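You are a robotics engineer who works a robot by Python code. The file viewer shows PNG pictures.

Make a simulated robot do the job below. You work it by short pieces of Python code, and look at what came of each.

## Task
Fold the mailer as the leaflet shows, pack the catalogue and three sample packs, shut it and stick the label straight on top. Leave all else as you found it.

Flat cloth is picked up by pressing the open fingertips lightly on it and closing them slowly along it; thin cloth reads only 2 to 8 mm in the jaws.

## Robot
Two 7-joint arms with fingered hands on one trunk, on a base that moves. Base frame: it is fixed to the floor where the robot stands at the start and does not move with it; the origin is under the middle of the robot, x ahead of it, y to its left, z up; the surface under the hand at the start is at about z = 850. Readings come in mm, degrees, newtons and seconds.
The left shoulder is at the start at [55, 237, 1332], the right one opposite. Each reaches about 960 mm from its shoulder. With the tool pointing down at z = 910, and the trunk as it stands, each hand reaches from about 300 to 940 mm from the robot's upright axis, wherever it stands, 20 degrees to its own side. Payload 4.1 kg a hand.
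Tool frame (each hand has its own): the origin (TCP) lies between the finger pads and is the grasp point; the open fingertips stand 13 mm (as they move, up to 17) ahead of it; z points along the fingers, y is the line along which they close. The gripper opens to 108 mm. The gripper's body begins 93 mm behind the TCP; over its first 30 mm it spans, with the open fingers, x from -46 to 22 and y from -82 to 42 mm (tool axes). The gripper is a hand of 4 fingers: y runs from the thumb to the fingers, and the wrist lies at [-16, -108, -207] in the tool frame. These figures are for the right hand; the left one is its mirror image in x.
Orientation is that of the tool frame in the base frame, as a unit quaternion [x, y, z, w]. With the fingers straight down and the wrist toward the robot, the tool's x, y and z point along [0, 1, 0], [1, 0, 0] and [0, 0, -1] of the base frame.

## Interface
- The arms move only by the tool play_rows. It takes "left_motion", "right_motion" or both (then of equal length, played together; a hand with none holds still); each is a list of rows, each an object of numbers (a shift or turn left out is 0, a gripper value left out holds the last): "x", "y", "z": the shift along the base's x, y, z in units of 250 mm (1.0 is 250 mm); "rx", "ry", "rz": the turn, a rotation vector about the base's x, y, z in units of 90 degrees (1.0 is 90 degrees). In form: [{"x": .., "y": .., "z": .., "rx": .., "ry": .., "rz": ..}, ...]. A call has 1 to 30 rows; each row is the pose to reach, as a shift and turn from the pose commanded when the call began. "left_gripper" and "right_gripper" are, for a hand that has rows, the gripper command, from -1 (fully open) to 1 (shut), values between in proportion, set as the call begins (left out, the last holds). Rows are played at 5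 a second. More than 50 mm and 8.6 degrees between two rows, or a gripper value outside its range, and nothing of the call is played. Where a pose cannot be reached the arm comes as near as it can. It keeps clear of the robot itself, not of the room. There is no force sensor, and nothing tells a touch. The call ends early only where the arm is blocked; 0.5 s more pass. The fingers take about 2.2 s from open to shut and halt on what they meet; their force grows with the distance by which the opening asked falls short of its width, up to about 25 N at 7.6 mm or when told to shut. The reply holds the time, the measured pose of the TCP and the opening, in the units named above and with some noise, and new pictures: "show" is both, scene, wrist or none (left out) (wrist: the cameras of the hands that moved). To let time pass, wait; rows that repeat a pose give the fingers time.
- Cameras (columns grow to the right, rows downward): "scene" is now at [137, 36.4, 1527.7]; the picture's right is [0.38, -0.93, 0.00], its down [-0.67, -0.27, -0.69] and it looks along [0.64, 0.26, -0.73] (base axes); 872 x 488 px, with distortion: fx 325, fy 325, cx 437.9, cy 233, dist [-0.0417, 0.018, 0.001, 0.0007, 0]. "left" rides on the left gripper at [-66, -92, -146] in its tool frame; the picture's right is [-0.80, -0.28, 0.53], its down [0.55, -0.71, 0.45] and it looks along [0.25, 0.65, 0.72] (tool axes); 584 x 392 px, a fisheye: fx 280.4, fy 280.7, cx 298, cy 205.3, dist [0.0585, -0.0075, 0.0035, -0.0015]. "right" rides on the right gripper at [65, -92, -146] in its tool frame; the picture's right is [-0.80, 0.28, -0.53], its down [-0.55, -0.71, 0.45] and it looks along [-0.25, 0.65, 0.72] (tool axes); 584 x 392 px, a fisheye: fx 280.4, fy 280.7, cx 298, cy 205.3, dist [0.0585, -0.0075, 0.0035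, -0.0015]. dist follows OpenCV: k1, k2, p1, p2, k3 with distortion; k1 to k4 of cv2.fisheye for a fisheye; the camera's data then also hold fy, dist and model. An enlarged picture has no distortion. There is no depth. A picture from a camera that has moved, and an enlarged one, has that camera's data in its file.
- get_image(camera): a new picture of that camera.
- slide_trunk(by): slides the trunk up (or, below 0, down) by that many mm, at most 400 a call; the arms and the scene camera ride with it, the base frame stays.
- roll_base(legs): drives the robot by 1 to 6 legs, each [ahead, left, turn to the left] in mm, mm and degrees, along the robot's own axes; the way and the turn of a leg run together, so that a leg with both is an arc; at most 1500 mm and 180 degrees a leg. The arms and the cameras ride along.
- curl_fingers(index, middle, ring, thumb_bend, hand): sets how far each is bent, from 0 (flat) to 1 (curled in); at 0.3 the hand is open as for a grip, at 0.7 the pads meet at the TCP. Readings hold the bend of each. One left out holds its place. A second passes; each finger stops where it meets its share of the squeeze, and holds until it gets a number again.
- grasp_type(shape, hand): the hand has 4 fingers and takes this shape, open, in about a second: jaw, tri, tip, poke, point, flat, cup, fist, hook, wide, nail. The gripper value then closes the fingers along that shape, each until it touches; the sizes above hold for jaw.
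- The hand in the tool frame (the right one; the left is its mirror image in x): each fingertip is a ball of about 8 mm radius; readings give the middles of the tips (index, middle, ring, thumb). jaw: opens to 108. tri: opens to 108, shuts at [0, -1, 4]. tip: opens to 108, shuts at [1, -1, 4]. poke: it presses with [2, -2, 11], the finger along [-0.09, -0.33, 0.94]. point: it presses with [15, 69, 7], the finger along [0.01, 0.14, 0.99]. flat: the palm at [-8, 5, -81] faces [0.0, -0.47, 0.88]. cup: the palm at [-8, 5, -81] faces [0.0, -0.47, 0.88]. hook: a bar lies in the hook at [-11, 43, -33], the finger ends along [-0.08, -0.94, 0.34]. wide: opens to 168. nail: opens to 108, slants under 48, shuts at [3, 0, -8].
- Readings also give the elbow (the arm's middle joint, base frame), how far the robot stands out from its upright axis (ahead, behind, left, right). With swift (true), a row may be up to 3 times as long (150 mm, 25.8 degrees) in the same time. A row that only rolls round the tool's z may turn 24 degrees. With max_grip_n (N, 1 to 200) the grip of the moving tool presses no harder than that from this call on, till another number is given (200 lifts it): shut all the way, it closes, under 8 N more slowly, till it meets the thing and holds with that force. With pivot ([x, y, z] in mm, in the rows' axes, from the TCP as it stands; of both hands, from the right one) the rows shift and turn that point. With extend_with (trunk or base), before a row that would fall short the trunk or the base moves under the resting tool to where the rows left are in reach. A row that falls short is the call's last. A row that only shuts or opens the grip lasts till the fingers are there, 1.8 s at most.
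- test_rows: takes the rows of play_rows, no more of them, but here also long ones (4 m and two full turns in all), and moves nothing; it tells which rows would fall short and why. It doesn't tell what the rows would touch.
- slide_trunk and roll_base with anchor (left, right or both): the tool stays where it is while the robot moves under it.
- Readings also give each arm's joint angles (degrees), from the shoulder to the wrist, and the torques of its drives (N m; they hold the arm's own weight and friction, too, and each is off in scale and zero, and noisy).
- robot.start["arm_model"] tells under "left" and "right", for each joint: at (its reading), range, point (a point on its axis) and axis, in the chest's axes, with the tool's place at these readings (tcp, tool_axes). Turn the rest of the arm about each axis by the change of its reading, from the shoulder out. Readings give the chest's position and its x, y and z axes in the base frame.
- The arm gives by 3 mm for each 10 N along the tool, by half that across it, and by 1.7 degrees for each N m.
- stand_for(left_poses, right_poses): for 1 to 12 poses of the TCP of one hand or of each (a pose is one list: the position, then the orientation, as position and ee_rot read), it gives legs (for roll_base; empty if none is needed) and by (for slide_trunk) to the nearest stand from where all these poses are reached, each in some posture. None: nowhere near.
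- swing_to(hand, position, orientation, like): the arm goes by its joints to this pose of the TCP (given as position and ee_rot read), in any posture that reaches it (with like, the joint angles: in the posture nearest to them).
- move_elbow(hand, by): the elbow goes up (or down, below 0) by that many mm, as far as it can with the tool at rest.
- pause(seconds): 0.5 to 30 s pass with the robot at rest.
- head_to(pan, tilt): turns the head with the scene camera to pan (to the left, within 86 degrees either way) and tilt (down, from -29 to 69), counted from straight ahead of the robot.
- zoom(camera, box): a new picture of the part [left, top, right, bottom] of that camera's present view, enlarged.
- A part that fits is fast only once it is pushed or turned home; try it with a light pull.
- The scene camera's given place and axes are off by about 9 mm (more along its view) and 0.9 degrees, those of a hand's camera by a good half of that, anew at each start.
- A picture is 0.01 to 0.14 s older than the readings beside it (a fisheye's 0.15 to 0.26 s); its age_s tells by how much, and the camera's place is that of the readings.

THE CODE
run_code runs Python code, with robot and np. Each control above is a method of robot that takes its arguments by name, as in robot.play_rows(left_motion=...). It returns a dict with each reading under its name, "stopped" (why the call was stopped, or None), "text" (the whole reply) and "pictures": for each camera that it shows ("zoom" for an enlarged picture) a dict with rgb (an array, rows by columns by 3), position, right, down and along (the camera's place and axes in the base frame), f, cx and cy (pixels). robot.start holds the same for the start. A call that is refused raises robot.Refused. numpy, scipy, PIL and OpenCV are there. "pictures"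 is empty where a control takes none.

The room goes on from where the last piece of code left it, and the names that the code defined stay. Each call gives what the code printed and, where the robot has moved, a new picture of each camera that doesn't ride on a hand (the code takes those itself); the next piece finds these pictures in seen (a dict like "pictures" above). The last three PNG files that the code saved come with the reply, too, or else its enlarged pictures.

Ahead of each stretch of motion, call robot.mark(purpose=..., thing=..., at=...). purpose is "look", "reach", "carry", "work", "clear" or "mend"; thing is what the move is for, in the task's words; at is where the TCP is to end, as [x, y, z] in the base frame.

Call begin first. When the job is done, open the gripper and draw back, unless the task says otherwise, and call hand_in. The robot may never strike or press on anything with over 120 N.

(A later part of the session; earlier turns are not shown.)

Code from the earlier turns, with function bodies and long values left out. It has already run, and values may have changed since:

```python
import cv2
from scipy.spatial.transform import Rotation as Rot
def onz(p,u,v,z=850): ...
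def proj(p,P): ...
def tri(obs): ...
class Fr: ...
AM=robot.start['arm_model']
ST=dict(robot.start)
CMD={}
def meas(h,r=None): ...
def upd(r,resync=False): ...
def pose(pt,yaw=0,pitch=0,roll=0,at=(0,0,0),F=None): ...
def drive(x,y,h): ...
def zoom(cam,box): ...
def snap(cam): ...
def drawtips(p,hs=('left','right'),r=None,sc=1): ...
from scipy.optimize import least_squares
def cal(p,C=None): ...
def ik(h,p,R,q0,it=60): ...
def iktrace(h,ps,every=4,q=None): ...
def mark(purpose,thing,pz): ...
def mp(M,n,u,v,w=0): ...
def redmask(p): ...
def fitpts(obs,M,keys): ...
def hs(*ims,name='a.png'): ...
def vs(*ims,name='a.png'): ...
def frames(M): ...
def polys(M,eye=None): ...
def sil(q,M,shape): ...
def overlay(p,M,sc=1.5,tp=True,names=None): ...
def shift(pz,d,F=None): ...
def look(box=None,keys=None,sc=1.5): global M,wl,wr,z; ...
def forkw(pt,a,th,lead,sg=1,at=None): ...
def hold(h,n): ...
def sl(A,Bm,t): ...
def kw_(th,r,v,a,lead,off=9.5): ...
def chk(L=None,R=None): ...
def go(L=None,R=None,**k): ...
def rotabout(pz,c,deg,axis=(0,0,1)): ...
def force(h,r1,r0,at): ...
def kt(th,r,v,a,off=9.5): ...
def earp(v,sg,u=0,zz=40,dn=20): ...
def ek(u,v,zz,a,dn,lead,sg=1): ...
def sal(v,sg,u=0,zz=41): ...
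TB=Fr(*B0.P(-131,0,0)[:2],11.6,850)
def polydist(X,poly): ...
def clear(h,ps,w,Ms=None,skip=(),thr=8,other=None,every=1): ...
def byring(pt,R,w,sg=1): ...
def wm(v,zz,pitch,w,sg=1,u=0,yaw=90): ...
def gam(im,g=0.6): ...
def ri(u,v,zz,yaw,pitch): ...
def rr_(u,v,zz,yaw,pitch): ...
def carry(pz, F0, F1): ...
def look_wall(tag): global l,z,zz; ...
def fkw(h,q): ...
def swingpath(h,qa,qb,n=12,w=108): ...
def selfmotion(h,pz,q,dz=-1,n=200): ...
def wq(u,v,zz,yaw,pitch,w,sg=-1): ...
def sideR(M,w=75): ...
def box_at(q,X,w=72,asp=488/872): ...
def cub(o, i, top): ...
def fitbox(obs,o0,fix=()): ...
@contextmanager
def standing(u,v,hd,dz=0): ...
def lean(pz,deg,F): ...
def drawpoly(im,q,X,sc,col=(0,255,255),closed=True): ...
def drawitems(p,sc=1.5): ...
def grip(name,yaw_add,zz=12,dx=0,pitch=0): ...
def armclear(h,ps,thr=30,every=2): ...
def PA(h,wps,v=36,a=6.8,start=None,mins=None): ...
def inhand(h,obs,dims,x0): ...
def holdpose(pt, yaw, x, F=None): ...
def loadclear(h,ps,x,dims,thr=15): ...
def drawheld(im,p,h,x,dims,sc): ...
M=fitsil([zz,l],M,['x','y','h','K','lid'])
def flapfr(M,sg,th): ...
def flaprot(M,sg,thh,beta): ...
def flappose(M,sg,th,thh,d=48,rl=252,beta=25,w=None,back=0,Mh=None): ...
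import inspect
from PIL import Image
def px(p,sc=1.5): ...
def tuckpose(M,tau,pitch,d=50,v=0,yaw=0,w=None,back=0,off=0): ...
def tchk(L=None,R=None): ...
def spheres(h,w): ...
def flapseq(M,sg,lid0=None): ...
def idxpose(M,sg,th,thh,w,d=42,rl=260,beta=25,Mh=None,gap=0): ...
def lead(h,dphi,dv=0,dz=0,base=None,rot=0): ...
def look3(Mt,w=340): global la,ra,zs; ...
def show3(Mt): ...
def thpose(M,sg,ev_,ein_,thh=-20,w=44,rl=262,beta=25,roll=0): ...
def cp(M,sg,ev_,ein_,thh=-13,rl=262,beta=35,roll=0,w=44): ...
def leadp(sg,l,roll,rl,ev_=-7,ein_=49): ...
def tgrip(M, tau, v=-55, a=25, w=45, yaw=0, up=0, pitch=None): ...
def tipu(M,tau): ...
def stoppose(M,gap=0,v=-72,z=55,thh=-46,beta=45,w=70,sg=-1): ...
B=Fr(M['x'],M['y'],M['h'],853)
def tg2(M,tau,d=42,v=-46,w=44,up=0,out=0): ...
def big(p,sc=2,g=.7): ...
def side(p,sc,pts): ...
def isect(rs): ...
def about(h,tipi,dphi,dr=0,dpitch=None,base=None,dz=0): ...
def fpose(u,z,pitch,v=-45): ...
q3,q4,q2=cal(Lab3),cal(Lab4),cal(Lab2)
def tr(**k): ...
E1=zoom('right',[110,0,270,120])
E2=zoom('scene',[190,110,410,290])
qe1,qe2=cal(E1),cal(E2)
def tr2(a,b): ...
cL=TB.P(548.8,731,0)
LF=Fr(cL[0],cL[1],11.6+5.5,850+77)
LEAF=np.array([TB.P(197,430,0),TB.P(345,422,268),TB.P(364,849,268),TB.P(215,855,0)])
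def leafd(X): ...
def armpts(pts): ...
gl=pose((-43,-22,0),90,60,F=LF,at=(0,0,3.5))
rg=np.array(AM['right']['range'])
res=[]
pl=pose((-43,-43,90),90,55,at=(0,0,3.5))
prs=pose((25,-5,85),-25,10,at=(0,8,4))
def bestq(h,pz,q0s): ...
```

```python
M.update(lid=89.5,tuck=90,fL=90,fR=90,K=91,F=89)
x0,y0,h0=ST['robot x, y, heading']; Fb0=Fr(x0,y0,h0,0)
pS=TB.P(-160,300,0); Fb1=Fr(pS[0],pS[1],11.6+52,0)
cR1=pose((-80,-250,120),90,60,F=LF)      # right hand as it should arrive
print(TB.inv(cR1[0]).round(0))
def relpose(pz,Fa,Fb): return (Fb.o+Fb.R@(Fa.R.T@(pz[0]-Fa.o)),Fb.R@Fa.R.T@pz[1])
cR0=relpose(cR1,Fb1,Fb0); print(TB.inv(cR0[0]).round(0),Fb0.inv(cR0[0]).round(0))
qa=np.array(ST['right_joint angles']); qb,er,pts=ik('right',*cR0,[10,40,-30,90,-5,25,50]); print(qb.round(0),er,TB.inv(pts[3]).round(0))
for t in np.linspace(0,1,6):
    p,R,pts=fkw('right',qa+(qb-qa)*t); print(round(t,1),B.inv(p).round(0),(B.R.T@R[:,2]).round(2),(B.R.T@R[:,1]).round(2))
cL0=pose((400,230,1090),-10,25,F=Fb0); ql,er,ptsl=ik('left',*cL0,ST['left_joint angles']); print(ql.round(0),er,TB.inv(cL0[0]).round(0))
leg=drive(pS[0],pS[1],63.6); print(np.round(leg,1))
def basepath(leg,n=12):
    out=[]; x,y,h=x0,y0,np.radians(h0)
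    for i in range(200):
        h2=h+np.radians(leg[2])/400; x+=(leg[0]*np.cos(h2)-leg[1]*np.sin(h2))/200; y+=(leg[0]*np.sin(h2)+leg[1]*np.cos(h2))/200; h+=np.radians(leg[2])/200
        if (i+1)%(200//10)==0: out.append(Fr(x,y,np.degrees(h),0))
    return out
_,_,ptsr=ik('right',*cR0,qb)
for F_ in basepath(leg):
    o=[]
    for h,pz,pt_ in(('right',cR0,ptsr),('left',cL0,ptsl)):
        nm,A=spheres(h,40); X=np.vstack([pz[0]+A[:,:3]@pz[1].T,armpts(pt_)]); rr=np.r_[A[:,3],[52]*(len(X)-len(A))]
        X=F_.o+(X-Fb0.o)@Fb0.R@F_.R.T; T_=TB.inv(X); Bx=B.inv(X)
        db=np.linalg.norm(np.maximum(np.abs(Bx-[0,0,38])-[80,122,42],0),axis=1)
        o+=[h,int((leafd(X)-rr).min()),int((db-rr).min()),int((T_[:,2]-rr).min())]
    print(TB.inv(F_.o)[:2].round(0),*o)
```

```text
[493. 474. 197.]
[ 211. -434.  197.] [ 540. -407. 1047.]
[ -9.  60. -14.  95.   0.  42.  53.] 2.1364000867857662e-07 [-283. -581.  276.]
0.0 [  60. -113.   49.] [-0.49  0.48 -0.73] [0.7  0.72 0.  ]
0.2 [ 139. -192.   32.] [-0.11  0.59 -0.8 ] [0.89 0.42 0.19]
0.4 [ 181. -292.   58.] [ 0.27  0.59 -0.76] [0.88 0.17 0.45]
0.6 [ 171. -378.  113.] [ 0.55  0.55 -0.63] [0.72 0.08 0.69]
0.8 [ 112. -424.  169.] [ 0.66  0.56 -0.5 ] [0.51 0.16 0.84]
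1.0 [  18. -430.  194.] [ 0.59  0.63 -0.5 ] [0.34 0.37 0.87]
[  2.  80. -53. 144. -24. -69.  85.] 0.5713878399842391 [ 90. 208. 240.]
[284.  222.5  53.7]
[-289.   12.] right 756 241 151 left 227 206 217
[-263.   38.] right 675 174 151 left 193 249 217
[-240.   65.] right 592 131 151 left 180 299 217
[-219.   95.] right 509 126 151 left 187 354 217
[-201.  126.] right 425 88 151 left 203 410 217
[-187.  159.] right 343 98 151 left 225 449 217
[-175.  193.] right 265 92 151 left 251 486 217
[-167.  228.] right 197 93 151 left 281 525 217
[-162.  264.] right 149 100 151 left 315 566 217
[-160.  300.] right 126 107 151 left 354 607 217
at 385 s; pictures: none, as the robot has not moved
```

```python
for pt_,yw,pi in(((520,130,1010),-10,15),((530,80,1020),-15,15),((520,180,1000),-5,20)):
    cL0=pose(pt_,yw,pi,F=Fb0); ql,er,ptsl=ik('left',*cL0,ST['left_joint angles']); o=[]
    for F_ in basepath(leg):
        nm,A=spheres('left',40); X=np.vstack([cL0[0]+A[:,:3]@cL0[1].T,armpts(ptsl)]); rr=np.r_[A[:,3],[52]*(len(X)-len(A))]
        X=F_.o+(X-Fb0.o)@Fb0.R@F_.R.T; o.append(int((leafd(X)-rr).min()))
    print(ql.round(0),round(er,4),B.inv(cL0[0]).round(0),o)
e=CMD['right']
RR=[fkw('right',qa+(qb-qa)*t)[1] for t in(.08,.3,.6)]
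R3=PA('right',[(e[0]+B.R@np.array([14,-18,8.]),RR[0]),(B.P(105,-220,85),RR[1]),(B.P(95,-340,145),RR[2]),cR0],mins=[2,1,1,1])
clear('right',R3,60,thr=14); iktrace('right',R3,3); print(len(R3),tchk(None,R3))
```

```text
[ 30.  48. -63. 137.  -2. -83.  73.] 0.0 [-36. 105. 157.] [217, 147, 83, 24, 28, 47, 72, 103, 139, 180]
[ 35.  43. -64. 135.   1. -84.  70.] 0.0001 [-22.  56. 167.] [226, 187, 115, 52, 6, 21, 43, 70, 104, 143]
[ 25.  55. -64. 137. -11. -77.  80.] 0.0 [-39. 155. 147.] [171, 106, 44, 28, 45, 68, 96, 130, 169, 213]
   right K 0:idxT+5
2 [ 48.  55. -71.  98.  95. -19.  14.] 0.0 elb [-183. -537.  343.] wr [  53. -330.  202.]
5 [ 25.  56. -50. 104.  43. -15.  49.] 0.0 elb [-281. -576.  278.] wr [  -5. -386.  208.]
8 [  8.  53. -31. 107.  27.  -9.  48.] 0.0 elb [-370. -581.  234.] wr [ -60. -443.  203.]
11 [ -1.  54. -22. 106.  22.   8.  43.] 0.0 elb [-418. -596.  239.] wr [ -92. -508.  196.]
14 [ -7.  67. -24. 100.  19.  37.  39.] 0.0 elb [-443. -641.  309.] wr [-124. -597.  202.]
15 [ -8.  69. -24.  99.  18.  42.  38.] 0.0 elb [-447. -646.  319.] wr [-129. -612.  204.]
16 every row is in reach
at 385 s; pictures: scene
```

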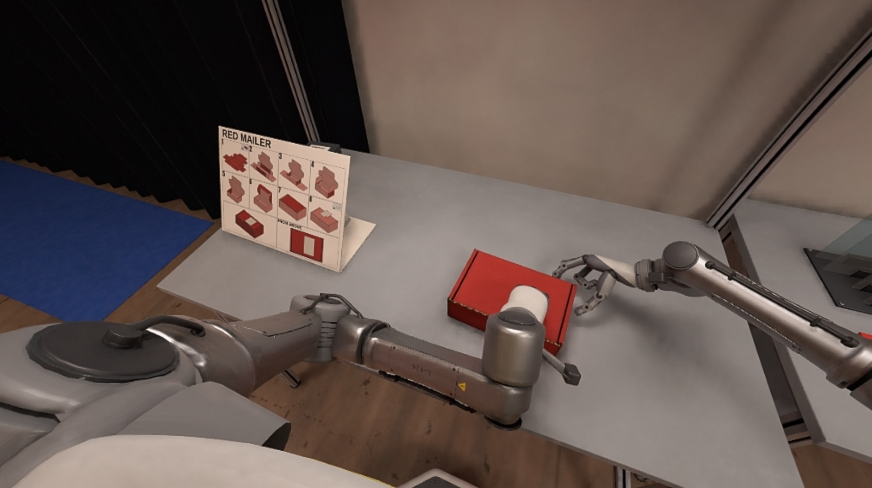

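```python
def drivecheck(h,pz,q,Fa,legs_):
    q,er,pts=ik(h,*pz,q); nm,A=spheres(h,40); X0=np.vstack([pz[0]+A[:,:3]@pz[1].T,armpts(pts)]); rr=np.r_[A[:,3],[52]*(len(X0)-len(A))]; o=[];ob=[]
    for F_ in legs_:
        X=F_.o+(X0-Fa.o)@Fa.R@F_.R.T; o.append(int((leafd(X)-rr).min())); ob.append(int((np.linalg.norm(np.maximum(np.abs(B.inv(X)-[0,0,38])-[80,122,42],0),axis=1)-rr).min()))
    print(h,q.round(0),round(er,4),'tcp',TB.inv(pz[0]).round(0),'wr',TB.inv(pts[5]).round(0),'leaf',o,'box',min(ob))
BP=basepath(leg)
for pt_,yw,pi in(((470,330,1010),0,50),((450,300,1000),0,45),((430,330,990),5,40)):
    drivecheck('left',pose(pt_,yw,pi,F=Fb0),ST['left_joint angles'],Fb0,BP)
for pt_,yw in(((560,-330,1060),43),((540,-350,1060),40),((560,-350,1060),43)):
    pz=pose(pt_,yw,60,F=Fb0); drivecheck('right',pz,qb,Fb0,BP); print(LF.inv(relpose(pz,Fb0,Fb1)[0]).round(0))
s=cal(snap('scene'))
for n_,pp in(('other table near-left edge',(790,400)),('edge far',(735,203)),('rack base',(806,251)),('red plate',(857,335))): print(n_,TB.inv(onz(s,*pp,850)).round(0))
```

```text
left [  8.  79. -69. 125. -67. -68. 129.] 0.0 tcp [163. 305. 160.] wr [-65. 328. 210.] leaf [99, 97, 113, 135, 161, 193, 229, 269, 313, 361] box 241
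left [  9.  76. -72. 130. -63. -70. 120.] 0.0 tcp [142. 276. 150.] wr [-80. 299. 220.] leaf [122, 106, 115, 134, 158, 186, 219, 257, 298, 343] box 216
left [  5.  79. -72. 132. -58. -72. 120.] 0.0 tcp [123. 307. 140.] wr [-93. 310. 229.] leaf [120, 117, 133, 153, 179, 209, 243, 282, 324, 371] box 242
right [ -6.  56. -17. 104.  -3.  29.  52.] 0.0 tcp [ 233. -357.  210.] wr [  69. -523.  220.] leaf [677, 595, 512, 428, 345, 263, 187, 127, 96, 74] box 76
[-122. -182.  133.]
right [-11.  55. -13. 106.  -2.  28.  51.] 0.0 tcp [ 213. -376.  210.] wr [  40. -534.  220.] leaf [700, 618, 535, 452, 368, 285, 207, 140, 98, 77] box 77
[-121. -210.  133.]
right [ -6.  57. -17. 102.  -2.  32.  53.] 0.0 tcp [ 233. -377.  210.] wr [  68. -543.  220.] leaf [697, 615, 532, 448, 364, 283, 207, 145, 111, 91] box 82
[-107. -196.  133.]
other table near-left edge [ 218. -556.    0.]
edge far [ 841. -605.    0.]
rack base [ 677. -734.    0.]
red plate [ 424. -737.    0.]
at 385 s; pictures: none, as the robot has not moved
```

```python
cR0=pose((560,-350,1060),43,60,F=Fb0); qb,er,_=ik('right',*cR0,qb)
RR=[fkw('right',qa+(qb-qa)*t)[1] for t in(.08,.3,.6)]
R3=PA('right',[(e[0]+B.R@np.array([14,-18,8.]),RR[0]),(B.P(100,-205,88),RR[1]),(B.P(90,-305,150),RR[2]),cR0],mins=[2,1,1,1])
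cL0=pose((455,270,985),-8,36,F=Fb0); drivecheck('left',cL0,ST['left_joint angles'],Fb0,BP)
el=CMD['left']
L3=PA('left',[(el[0]+np.array([0,0,12.]),el[1]),(el[0]+B.R@np.array([-5,30,55.]),sl(el[1],cL0[1],.25)),cL0],mins=[3,2,1])
clear('right',R3,60,thr=14); clear('left',L3,44,thr=14); iktrace('left',L3,4); print(len(R3),len(L3))
mark('clear','the shut mailer',cR0)
go(hold('left',len(R3)-2)+L3,R3,rg=1-2*40/108)
s=cal(snap('scene')); zs=zoom('scene',box_at(s,mp(M,'base',0,0,60),220)); la=snap('left')
Image.fromarray(big(zs,1.5,.8)).save('/tmp/a.png'); Image.fromarray(overlay(zs,M,1.5)).save('/tmp/b.png'); Image.fromarray(overlay(la,M,2)).save('/tmp/c.png')
```

```text
left [  8.  75. -67. 132. -53. -57. 112.] 0.0 tcp [146. 246. 135.] wr [-57. 297. 239.] leaf [131, 93, 93, 109, 130, 157, 188, 224, 264, 307] box 179
   right K 0:idxT+5
   left F 0:thT+12 1:thT+13
   left lid 0:idxT+0 1:idxT+4 2:idxT+9
3 [  33.   22.  -74.  126.  -11. -103.   78.] 0.0 elb [-268.  293.  175.] wr [-220.  -18.  296.]
7 [ 25.  45. -77. 137. -29. -87.  83.] 0.0 elb [-339.  429.  217.] wr [-273.  105.  276.]
11 [ 11.  73. -70. 133. -50. -60. 108.] 0.0 elb [-451.  541.  339.] wr [-312.  255.  240.]
12 [  9.  76. -68. 132. -53. -57. 113.] 0.0 elb [-462.  548.  356.] wr [-317.  273.  236.]
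15 13
left 26 [40.8  4.2]
right 26 [32.   7.1]
every row is in reach
t 390.6
left tcpB [-110.7  239.   132.2] errB [-1.5 -2.1  0.2] ang 0.4 w 43.9 q [9.8, 75.2, -69.7, 132.5, -52.6, -58.8, 111.3] elbB [-459.  552.  353.]
   tipsB [[-84.8, 228.3, 145.6], [-82.6, 246.8, 145.6], [-149.7, 269.4, 176.3], [-134.4, 244.5, 112.4]] bend [0.53, 0.53, 0.95, 0.54]
right tcpB [  35.2 -371.8  206.6] errB [ 0.7 -0.7 -0.4] ang 0.1 w 39.5 q [-4.1, 66.5, -25.9, 106.3, 22.1, 31.7, 33.3] elbB [-433. -637.  308.]
   tipsB [[41.1, -353.4, 227.8], [54.0, -365.1, 229.1], [17.2, -430.8, 229.0], [28.5, -381.5, 180.6]] bend [0.56, 0.55, 0.95, 0.56]
at 391 s; pictures: scene, a.png, b.png, c.png
```

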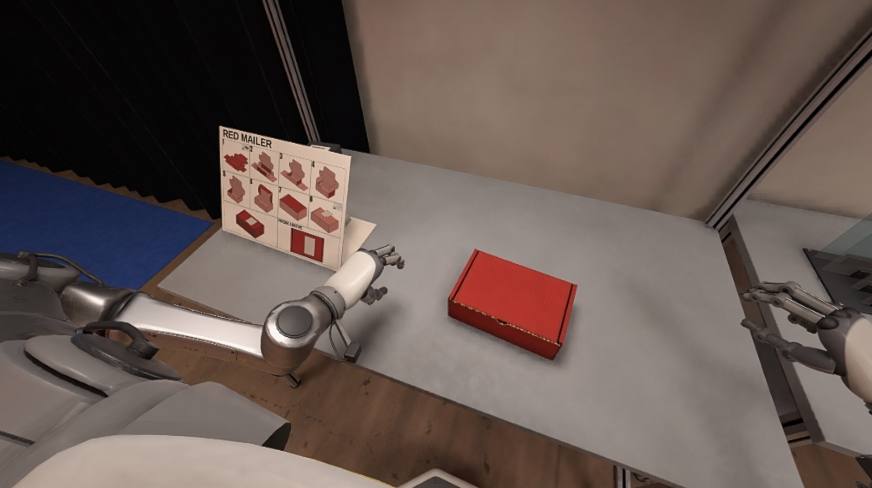

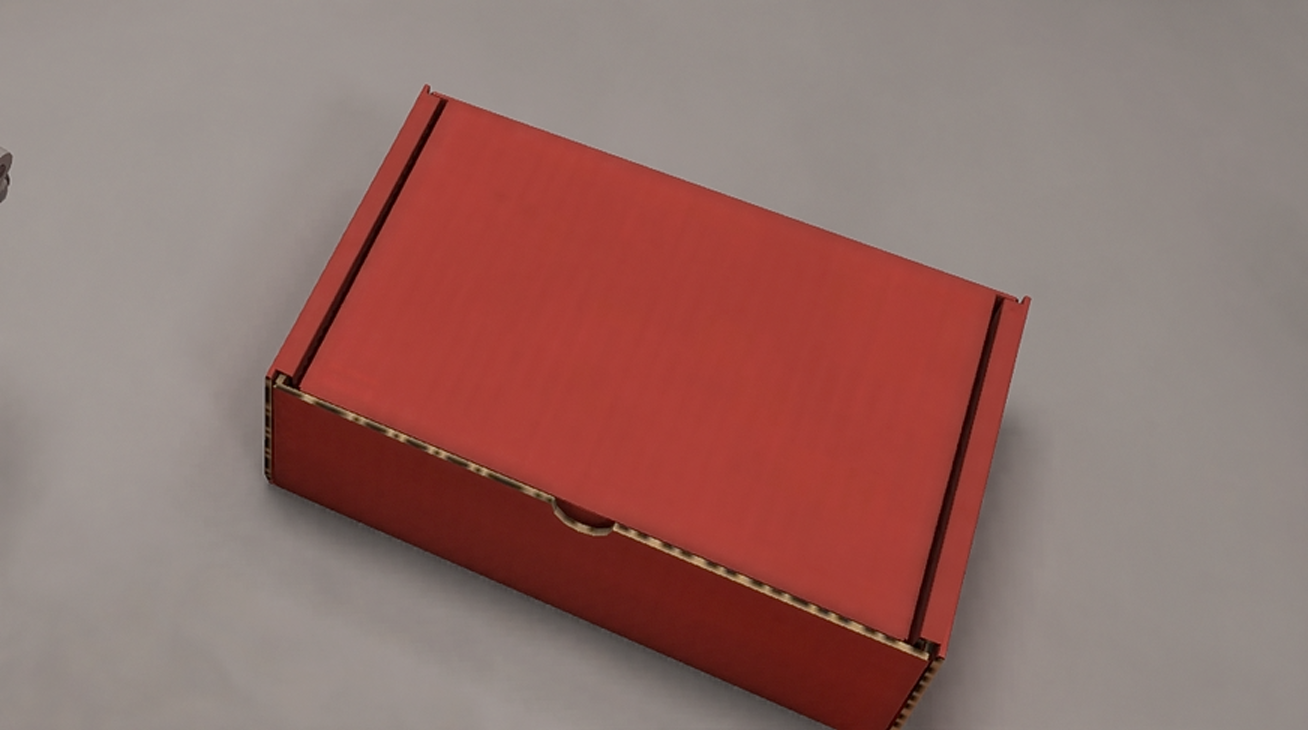

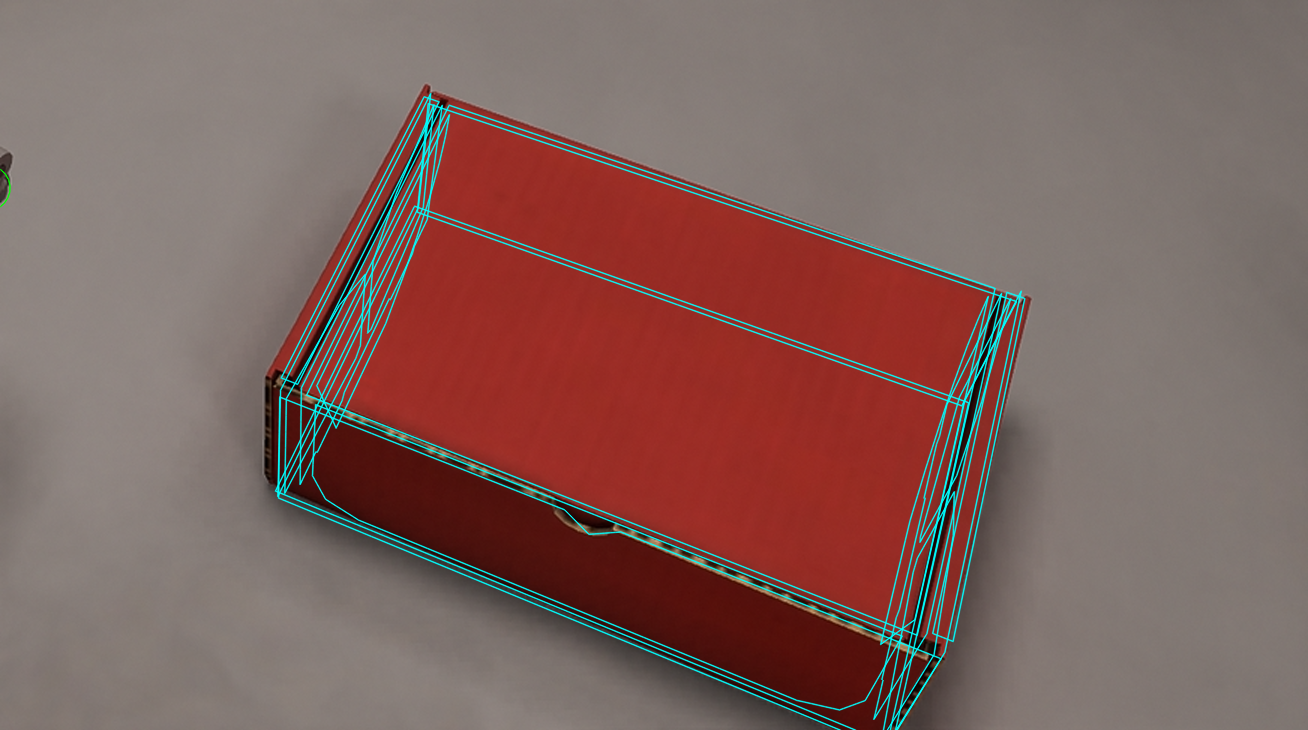

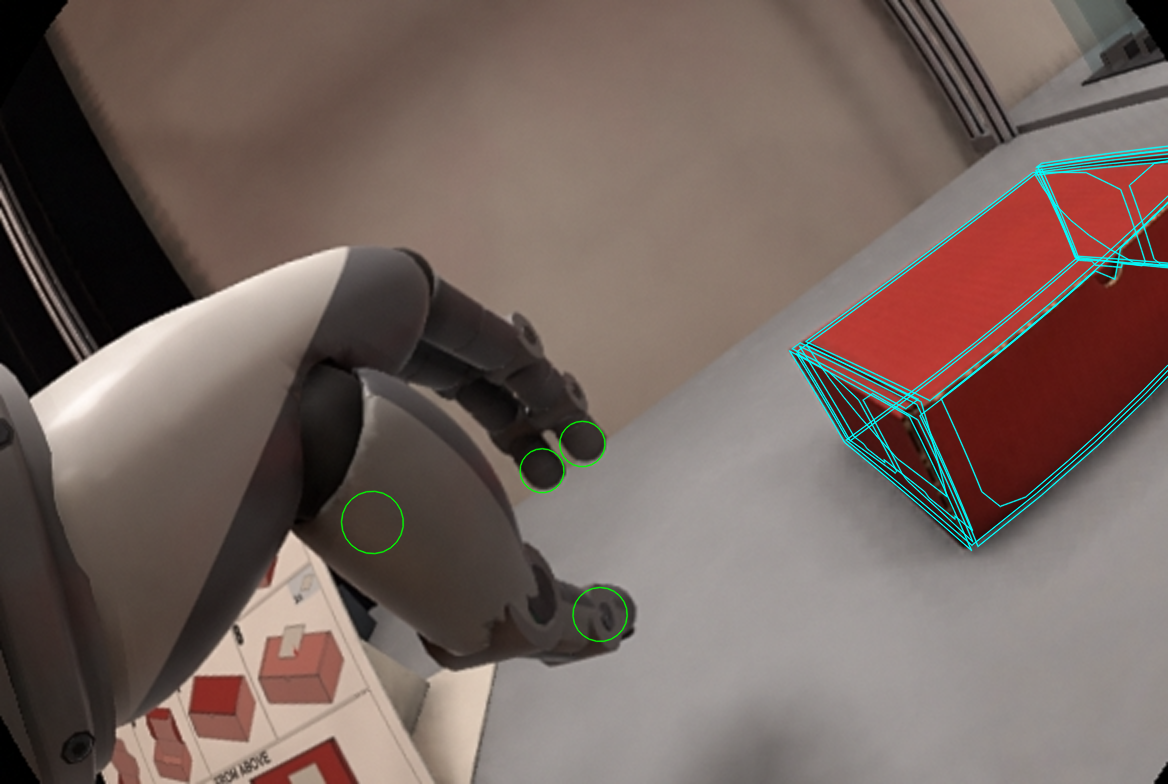

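```python
Zl=zoom('scene',[225,215,345,275])
ql_=cal(Zl); e1=LEAF[3]-LEAF[0];e1/=np.linalg.norm(e1);e2=LEAF[1]-LEAF[0];e2-=e1*(e1@e2);e2/=np.linalg.norm(e2)
sc=3; aa,bb=np.meshgrid(np.arange(430*sc)/sc,np.arange(130*sc)/sc); X=LEAF[0]+(430-aa.reshape(-1,1))*e1+(130-bb.reshape(-1,1))*e2
uv=proj(ql_,X).reshape(aa.shape+(2,)).astype(np.float32); im=cv2.remap(Zl['rgb'],uv[...,0],uv[...,1],cv2.INTER_CUBIC)
Image.fromarray(im).save('/tmp/a.png')
Image.fromarray(big(Zl,1.5,.9)).save('/tmp/b.png')
```

```text
at 391 s; pictures: a.png, b.png
```

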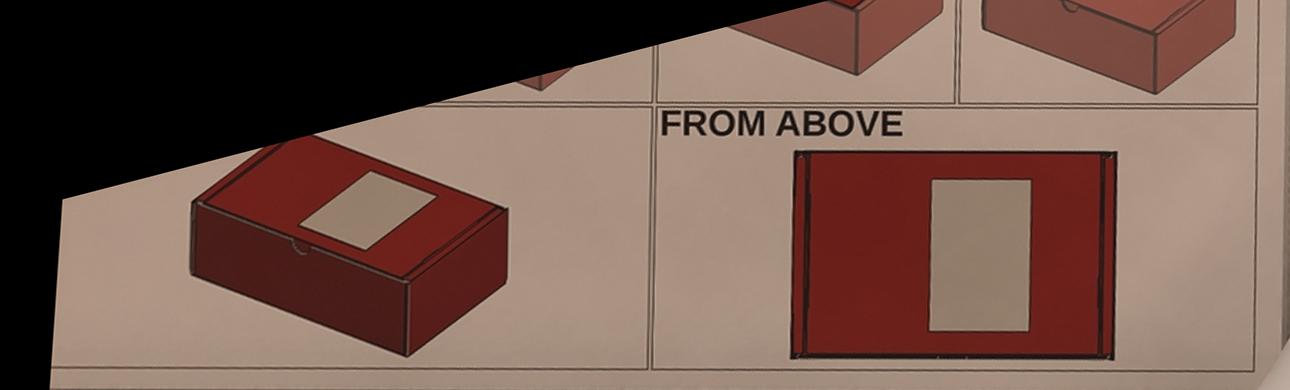

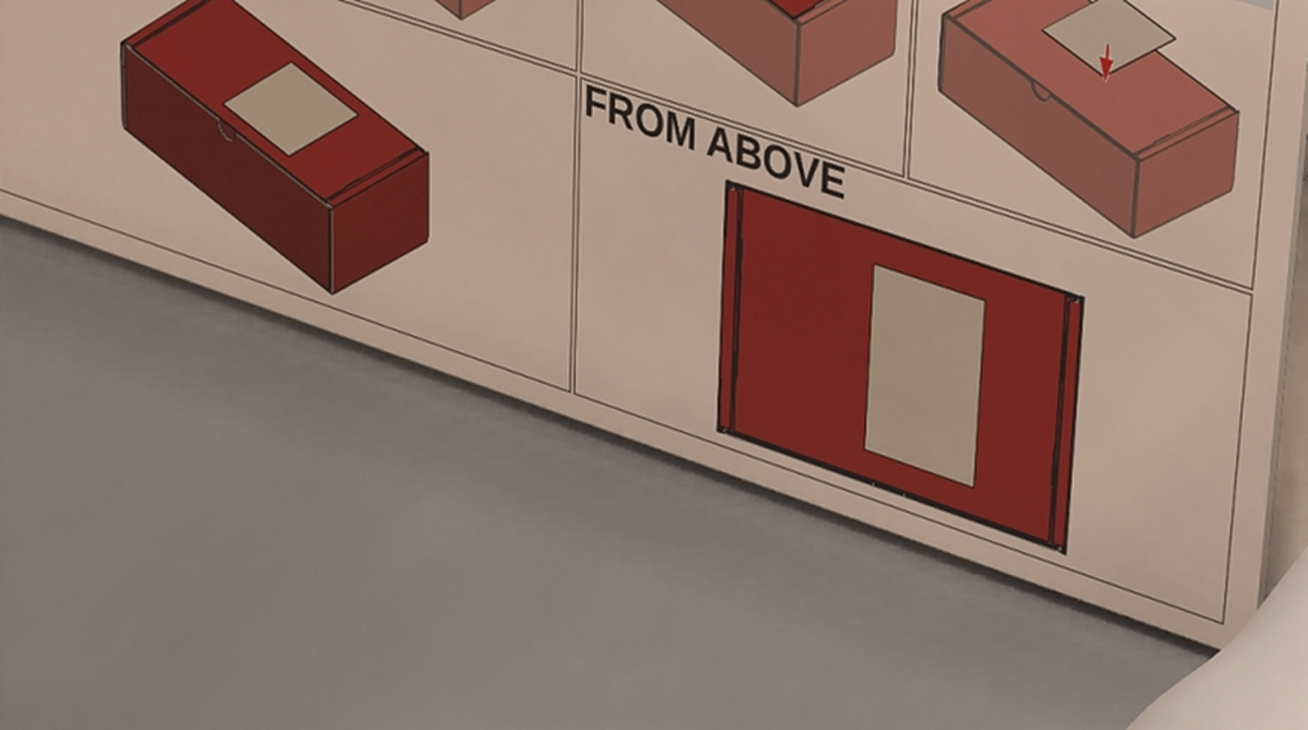

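```python
x0,y0,h0=ST['robot x, y, heading']; Fb0=Fr(x0,y0,h0,0); leg=drive(pS[0],pS[1],63.6); BP=basepath(leg)
for h in('left','right'): drivecheck(h,meas(h),ST[h+'_joint angles'],Fb0,BP)
mark('reach','label',gl)
r=upd(robot.roll_base(legs=[leg]),True); print(r['stopped'],r['t'],r['robot x, y, heading'],TB.inv(np.array([*r['robot x, y, heading'][:2],850])))
for h in('left','right'): print(h,TB.inv(meas(h)[0]).round(0),ST[h+'_joint angles'])
print(LF.inv(meas('right')[0]).round(0))
def lblpoly(F=None,z=0): F=F or LF; return [F.P(a,b,z) for a,b in((-57.5,-37.5),(-57.5,37.5),(57.5,37.5),(57.5,-37.5))]
ra=snap('right'); q=cal(ra); im=drawtips(q,sc=2); drawpoly(im,q,lblpoly(),2); Image.fromarray(im).save('/tmp/a.png')
```

```text
left [ 10.  75. -70. 132. -52. -58. 112.] 0.0 tcp [144. 244. 135.] wr [-58. 295. 240.] leaf [134, 95, 94, 110, 131, 157, 188, 223, 263, 307] box 177
right [ -3.  66. -26. 106.  22.  31.  33.] 0.0 tcp [ 233. -378.  210.] wr [  69. -544.  219.] leaf [698, 616, 532, 448, 365, 284, 208, 146, 112, 92] box 96
None 393.8 [62.1, 206.4, 63.9] [-155.62163372  296.88427392    0.        ]
left [-92. 823. 135.] [9.6, 75.2, -69.5, 132.4, -53.0, -58.7, 111.8]
right [463. 530. 210.] [-4.0, 66.5, -25.9, 106.2, 22.1, 31.7, 33.3]
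[-104. -192.  134.]
at 394 s; pictures: scene, a.png
```

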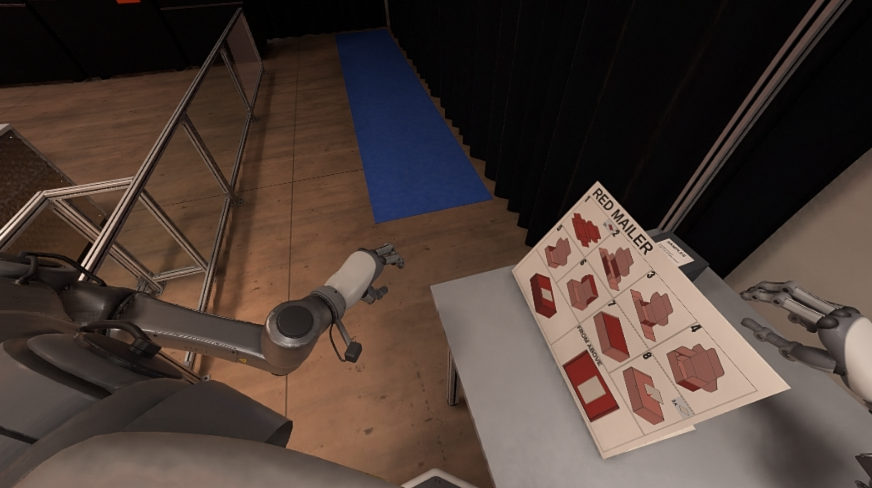

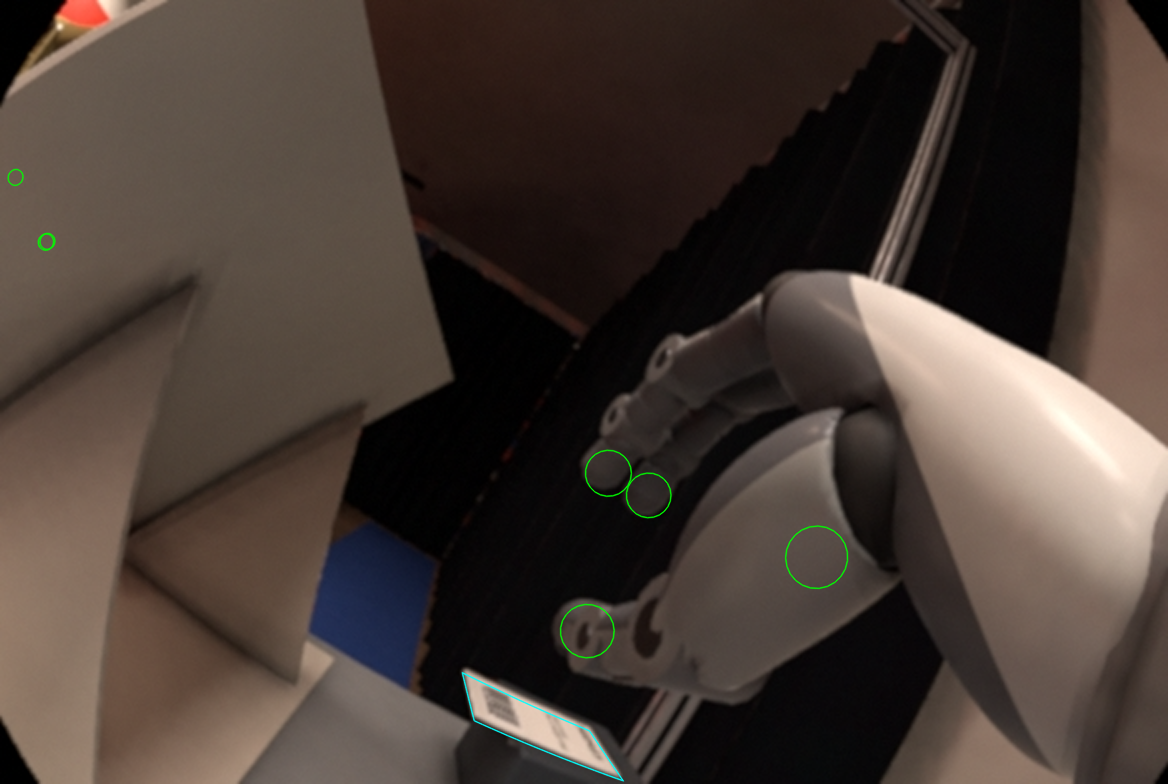

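```python
Lab5=zoom('right',[215,310,330,392]); Image.fromarray(big(Lab5,2,.8)).save('/tmp/a.png')
gl=pose((-44,-22,0),90,60,F=LF,at=(0,0,3.5)); gpre=pose((-46,-82,14),90,60,F=LF,at=(0,0,3.5))
Ra=PA('right',[pose((-62,-135,60),90,60,F=LF,at=(0,0,3.5)),gpre],v=30)
def lclear(ps,w,q=None):
    q=q if q is not None else ST['right_joint angles']; o=[]
    for pz in ps:
        q,er,pts=ik('right',*pz,q); nm,A=spheres('right',w); Xh=pz[0]+A[:,:3]@pz[1].T; X=np.vstack([Xh,armpts(pts)]); rr=np.r_[A[:,3],[52]*(len(X)-len(A))]; nn=nm+['arm']*(len(X)-len(A))
        L_=LF.inv(X); dd=np.linalg.norm(np.maximum(np.abs(L_-[31,1,-40])-[54.5,58,38.5],0),axis=1)-rr; dp=np.linalg.norm(np.maximum(np.abs(L_-[-27,0,-2.5])-[4.5,48,1.5],0),axis=1)-rr
        T_=TB.inv(X); st_=polydist(np.c_[T_[:,0],T_[:,2],T_[:,1]-508],np.array([[200,0,0],[382,0,0],[305,195,0]],float))-rr
        f=lambda d: f'{nn[np.argmin(d)]}{int(d.min()):+d}'
        o.append(f'leaf {f(leafd(X)-rr)} strut {f(st_)} disp {f(dd)} peel {f(dp)} table {f(T_[:,2]-rr)} q {q.round(0)} {er:.3f}')
    return o
for l_ in lclear(Ra+[gl],40)[::2]+lclear([gl],40)+lclear([gl],1): print(l_)
print(tchk(None,Ra+[gl]))
```

```text
leaf cam+100 strut thT+142 disp thT+173 peel thT+177 table wrist+152 q [ -1.  65. -29. 103.  22.  33.  33.] 0.000
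leaf cam+122 strut cam+141 disp thT+122 peel thT+127 table wrist+112 q [  7.  61. -36.  92.  21.  37.  34.] 0.000
leaf cam+143 strut cam+113 disp thT+73 peel midT+78 table wrist+75 q [ 14.  55. -42.  81.  20.  40.  33.] 0.000
leaf cam+161 strut cam+91 disp midT+34 peel midT+35 table wrist+47 q [ 20.  50. -46.  72.  19.  43.  33.] 0.000
leaf arm+128 strut cam+69 disp thI+6 peel thI+8 table wrist+33 q [ 27.  44. -50.  63.  21.  43.  32.] 0.000
leaf arm+128 strut cam+69 disp midT+5 peel thI+0 table wrist+33 q [ 27.  44. -50.  63.  21.  43.  32.] 0.000
every row is in reach
at 394 s; pictures: scene, a.png
```

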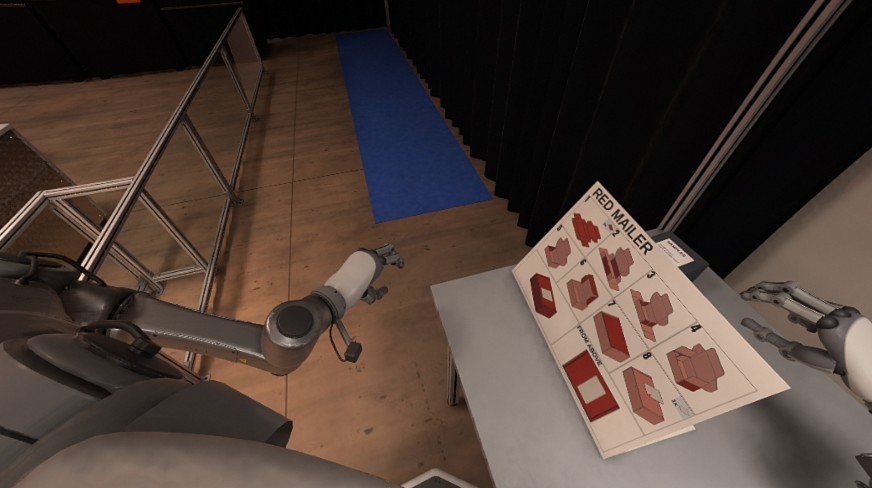

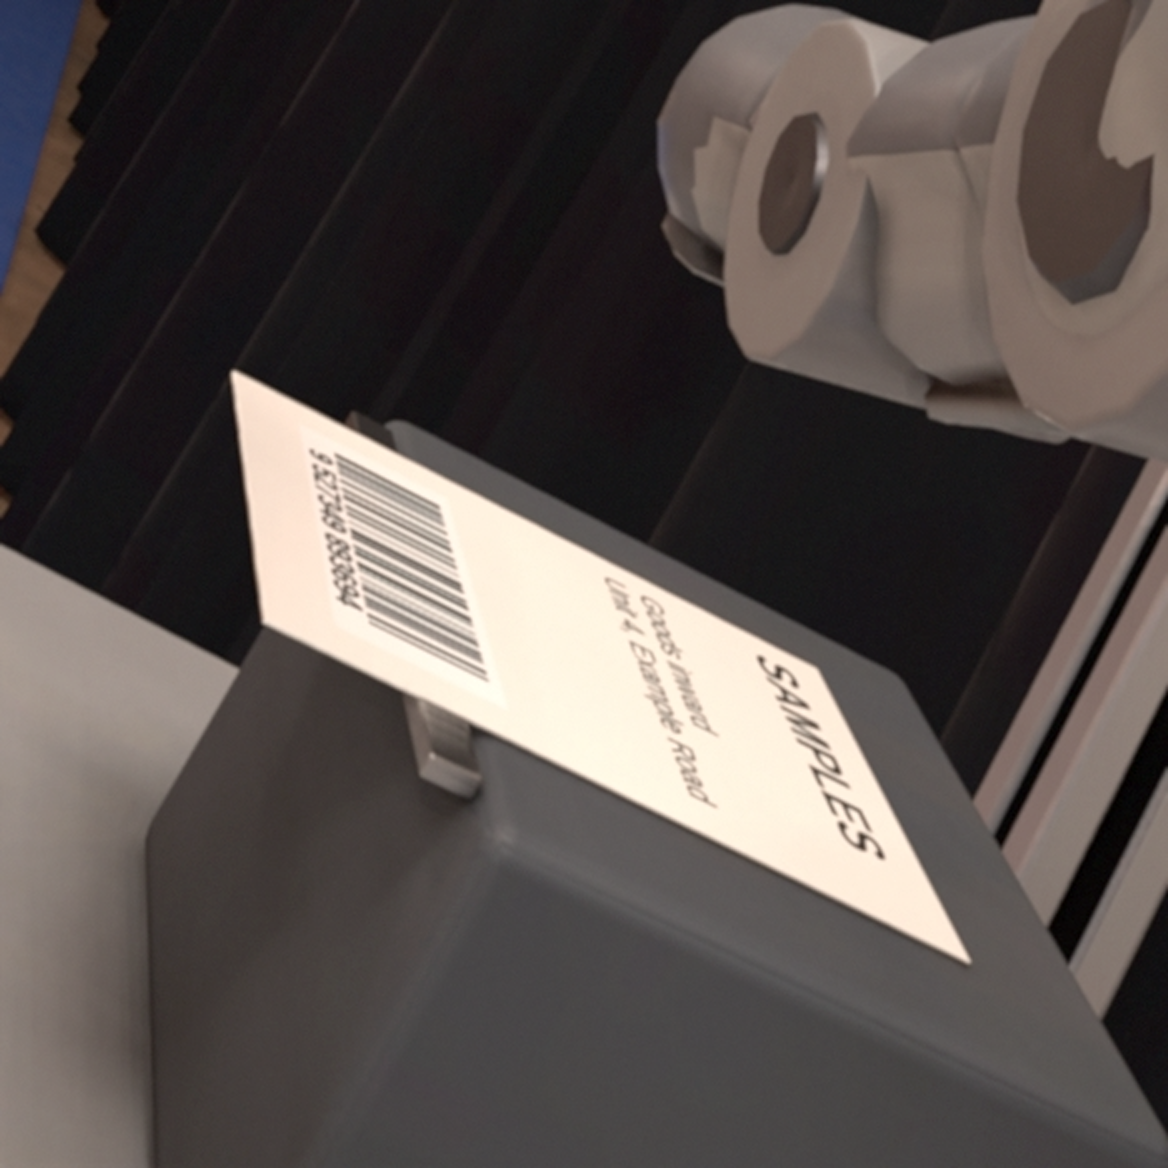

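```python
q5=cal(Lab5)
LO=[(q5,2,(-1,1),(232,371)),(q5,2,(-1,-1),(263,623)),(q5,2,(1,1),(816,667)),(q5,2,(1,-1),(971,963)),
    (q3,2,(-1,1),(209,364)),(q3,2,(-1,-1),(456,535)),(q3,2,(1,1),(673,461)),(q3,2,(1,-1),(873,599)),(q2,1.5,(1,1),(481,211)),(q2,1.5,(1,-1),(792,252))]
def fitlab(LO,x0,free=(0,1,2,3),dims=(114,75),wts=None):
    x0=np.array(x0,float); free=list(free)
    def f(z):
        x=x0.copy(); x[free]=z; R=Rot.from_euler('ZYX',[x[3],x[4],x[5]],degrees=True).as_matrix(); r=[]
        for i,(q,sc,(a,b),pp) in enumerate(LO):
            X=x[:3]+R@[a*x[6]/2,b*x[7]/2,0]; r+=list((proj(q,X)[0]-px(pp,sc))*np.linalg.norm(X-q['position'])/q['f']*(wts[i] if wts else 1))
        return r
    s=least_squares(f,x0[free]); x=x0.copy(); x[free]=s.x; print(np.round(s.fun,1)); return x
xl=fitlab(LO,[*LF.o,17.1,0,0,114,75],free=(0,1,2,3,6,7),wts=[1]*4+[.5]*6); print(LF.inv(xl[:3]).round(1),xl[3:].round(1))
xl2=fitlab(LO[:4],[*LF.o,17.1,0,0,114,75],free=(0,1,2,3)); print(LF.inv(xl2[:3]).round(1),xl2[3:].round(1))
LF=Fr(xl[0],xl[1],xl[3],xl[2])
gl=pose((-44.5,-22,0),83,60,F=LF,at=(0,0,3.5)); gpre=pose((-52,-82,12),83,60,F=LF,at=(0,0,3.5))
Ra=PA('right',[pose((-68,-135,60),86,60,F=LF,at=(0,0,3.5)),gpre],v=30)
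for l_ in lclear(Ra[-1:],40)+lclear([gl],40)+lclear([gl],1): print(l_)
go(None,Ra)
Lab6=zoom('right',[200,170,400,370]); q=cal(Lab6); im=drawtips(q,sc=2); drawpoly(im,q,lblpoly(),2); Image.fromarray(im).save('/tmp/a.png')
```

```text
[-0.9  1.3  0.2  1.3 -0.5  1.3  0.3  1.3  0.1 -1.6 -0.  -2.1 -0.6 -2.
 -1.1 -2.3  1.8  0.5  1.6  0.2]
[-1.8 -2.7  2.4] [ 16.3   0.    0.  111.7  74. ]
[-0.4  0.2  0.3 -0.4 -0.1  0.4  0.2 -0.3]
[1.6 5.2 0.5] [ 16.1   0.    0.  114.   75. ]
leaf cam+131 strut cam+60 disp midT+34 peel midT+35 table wrist+48 q [ 12.  47. -36.  81.  21.  31.  25.] 0.000
leaf arm+118 strut cam+45 disp thI+11 peel thI+11 table wrist+36 q [ 20.  41. -40.  72.  22.  31.  25.] 0.000
leaf arm+118 strut cam+45 disp midT+5 peel midT+0 table wrist+36 q [ 20.  41. -40.  72.  22.  31.  25.] 0.000
right 6 [35.3  1.8]
every row is in reach
t 395.5
left tcpB [-399.3  792.1  132.8] errB [ 0.1 -1.4  0.5] ang 0.2 w 43.9 q [9.5, 75.3, -69.5, 132.5, -53.1, -58.8, 111.9] elbB [-857.  689.  352.]
   tipsB [[-375.5, 806.8, 146.4], [-389.2, 819.5, 146.2], [-447.1, 778.3, 176.6], [-417.5, 776.1, 112.8]] bend [0.53, 0.53, 0.95, 0.54]
right tcpB [206.8 663.3  89.7] errB [-2.  -2.1 -0.4] ang 0.4 w 39.5 q [11.5, 46.8, -35.9, 82.0, 20.6, 31.3, 25.6] elbB [ 96. 141. 211.]
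   tipsB [[197.4, 680.2, 110.9], [214.9, 681.5, 112.3], [237.3, 609.6, 112.0], [209.3, 651.8, 63.7]] bend [0.56, 0.55, 0.95, 0.56]
at 395 s; pictures: scene, a.png
```

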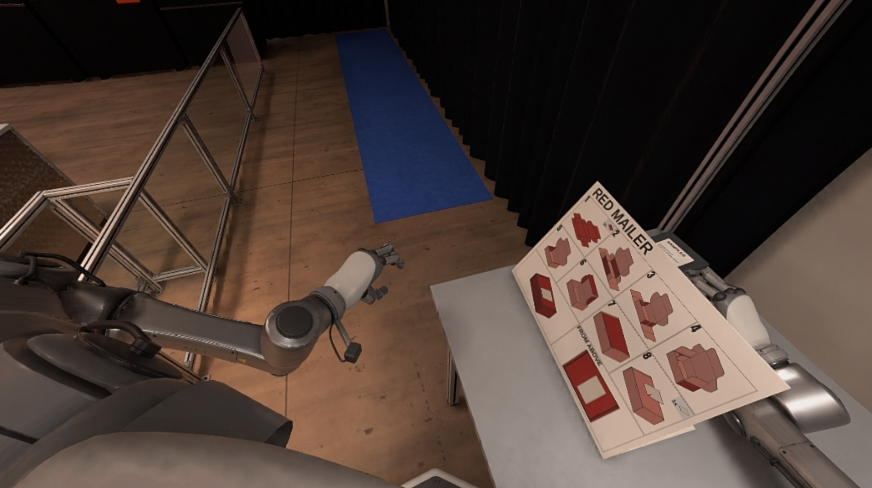

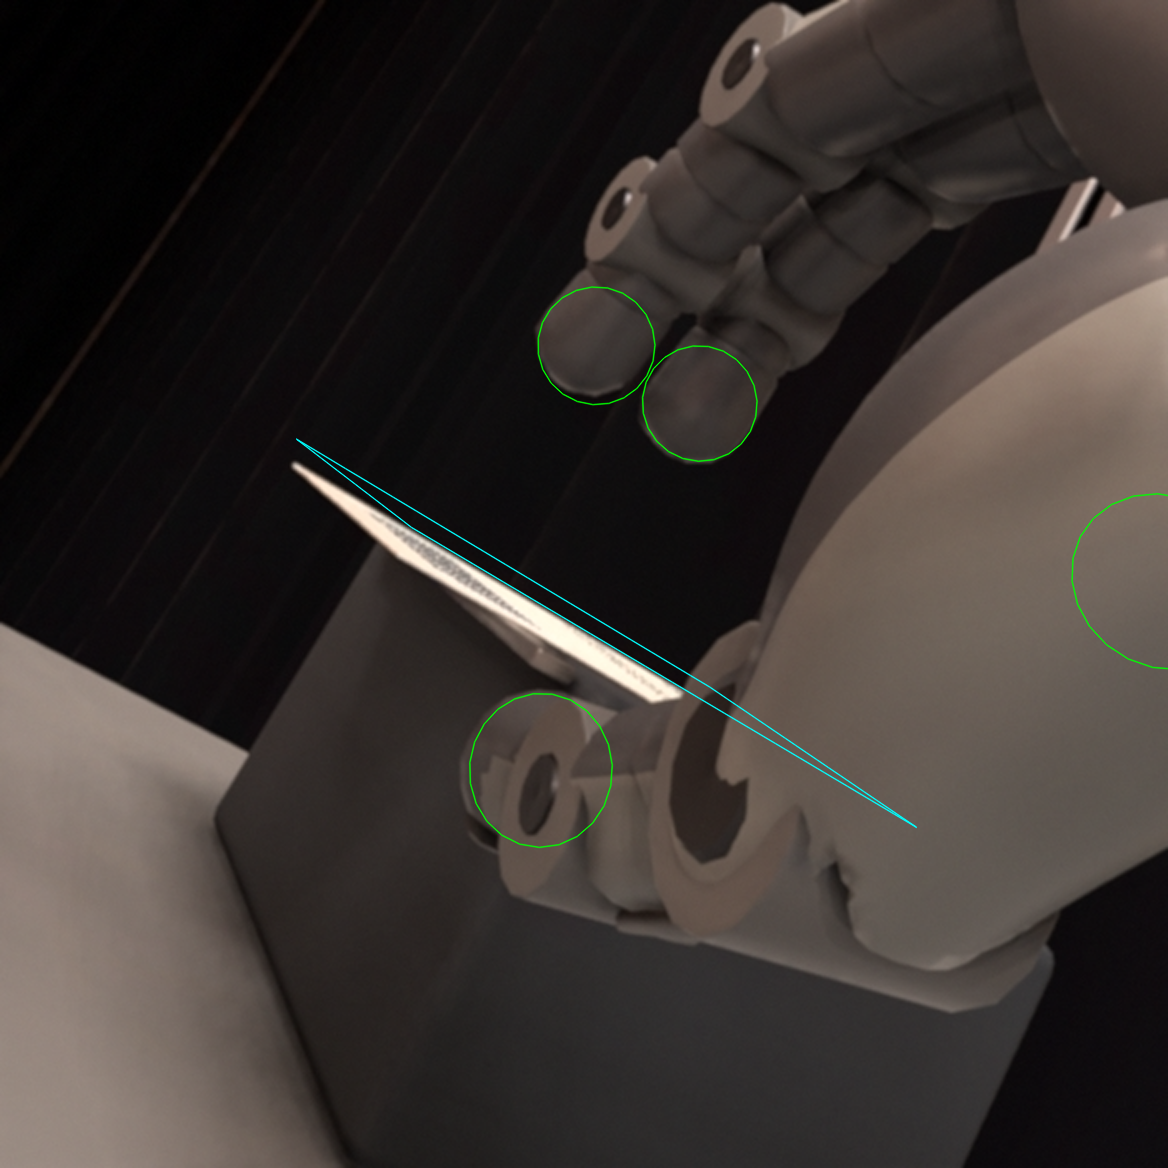

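```python
Lab6=zoom('right',[200,170,400,370]); q6=cal(Lab6)
Image.fromarray(big(Lab6,2,.8)).save('/tmp/a.png')
LO2=LO+[(q6,2,(-1,1),(293,465)),(q6,2,(-1,-1),(400,553))]
xl=fitlab(LO2,[*LF.o,16.3,0,0,114,75],free=(0,1,2,3),wts=[.7]*4+[.25]*6+[1.5]*2); print(LF.inv(xl[:3]).round(1),xl[3:].round(1))
xl2=fitlab(LO[:4]+LO2[-2:],[*LF.o,16.3,0,0,114,75],free=(0,1,2,3,6,7)); print(LF.inv(xl2[:3]).round(1),xl2[3:].round(1))
xl3=fitlab(LO2,[*LF.o,16.3,0,0,114,75],free=(0,1,2,3,6,7),wts=[.7]*4+[.5]*6+[1.5]*2); print(LF.inv(xl3[:3]).round(1),xl3[3:].round(1))
```

```text
[-0.3  2.   0.1  1.4 -0.4  2.  -0.3  1.4 -1.3 -0.9 -1.5 -1.2 -1.  -0.9
 -1.4 -1.1 -0.2 -0.1 -0.2 -0.2  0.9 -1.1  0.9 -0.4]
[ 5.1  9.9 -4.3] [ 16.   0.   0. 114.  75.]
[ 0.4  0.3  0.7  0.  -0.3  0.3  0.   0.2 -0.4 -0.7 -0.6 -0.2]
[ 8.  17.7 -5.3] [ 15.7   0.    0.  116.   78.1]
[-0.7  2.5 -0.   2.3 -0.2  2.7  0.2  2.3 -1.3 -0.5 -1.5 -1.2 -0.8 -0.9
 -1.6 -1.4  0.7  0.1  0.6 -0.3  1.  -1.3  1.7 -0.1]
[ 4.2  7.  -4. ] [ 16.3   0.    0.  114.1  74.6]
at 395 s; pictures: a.png
```

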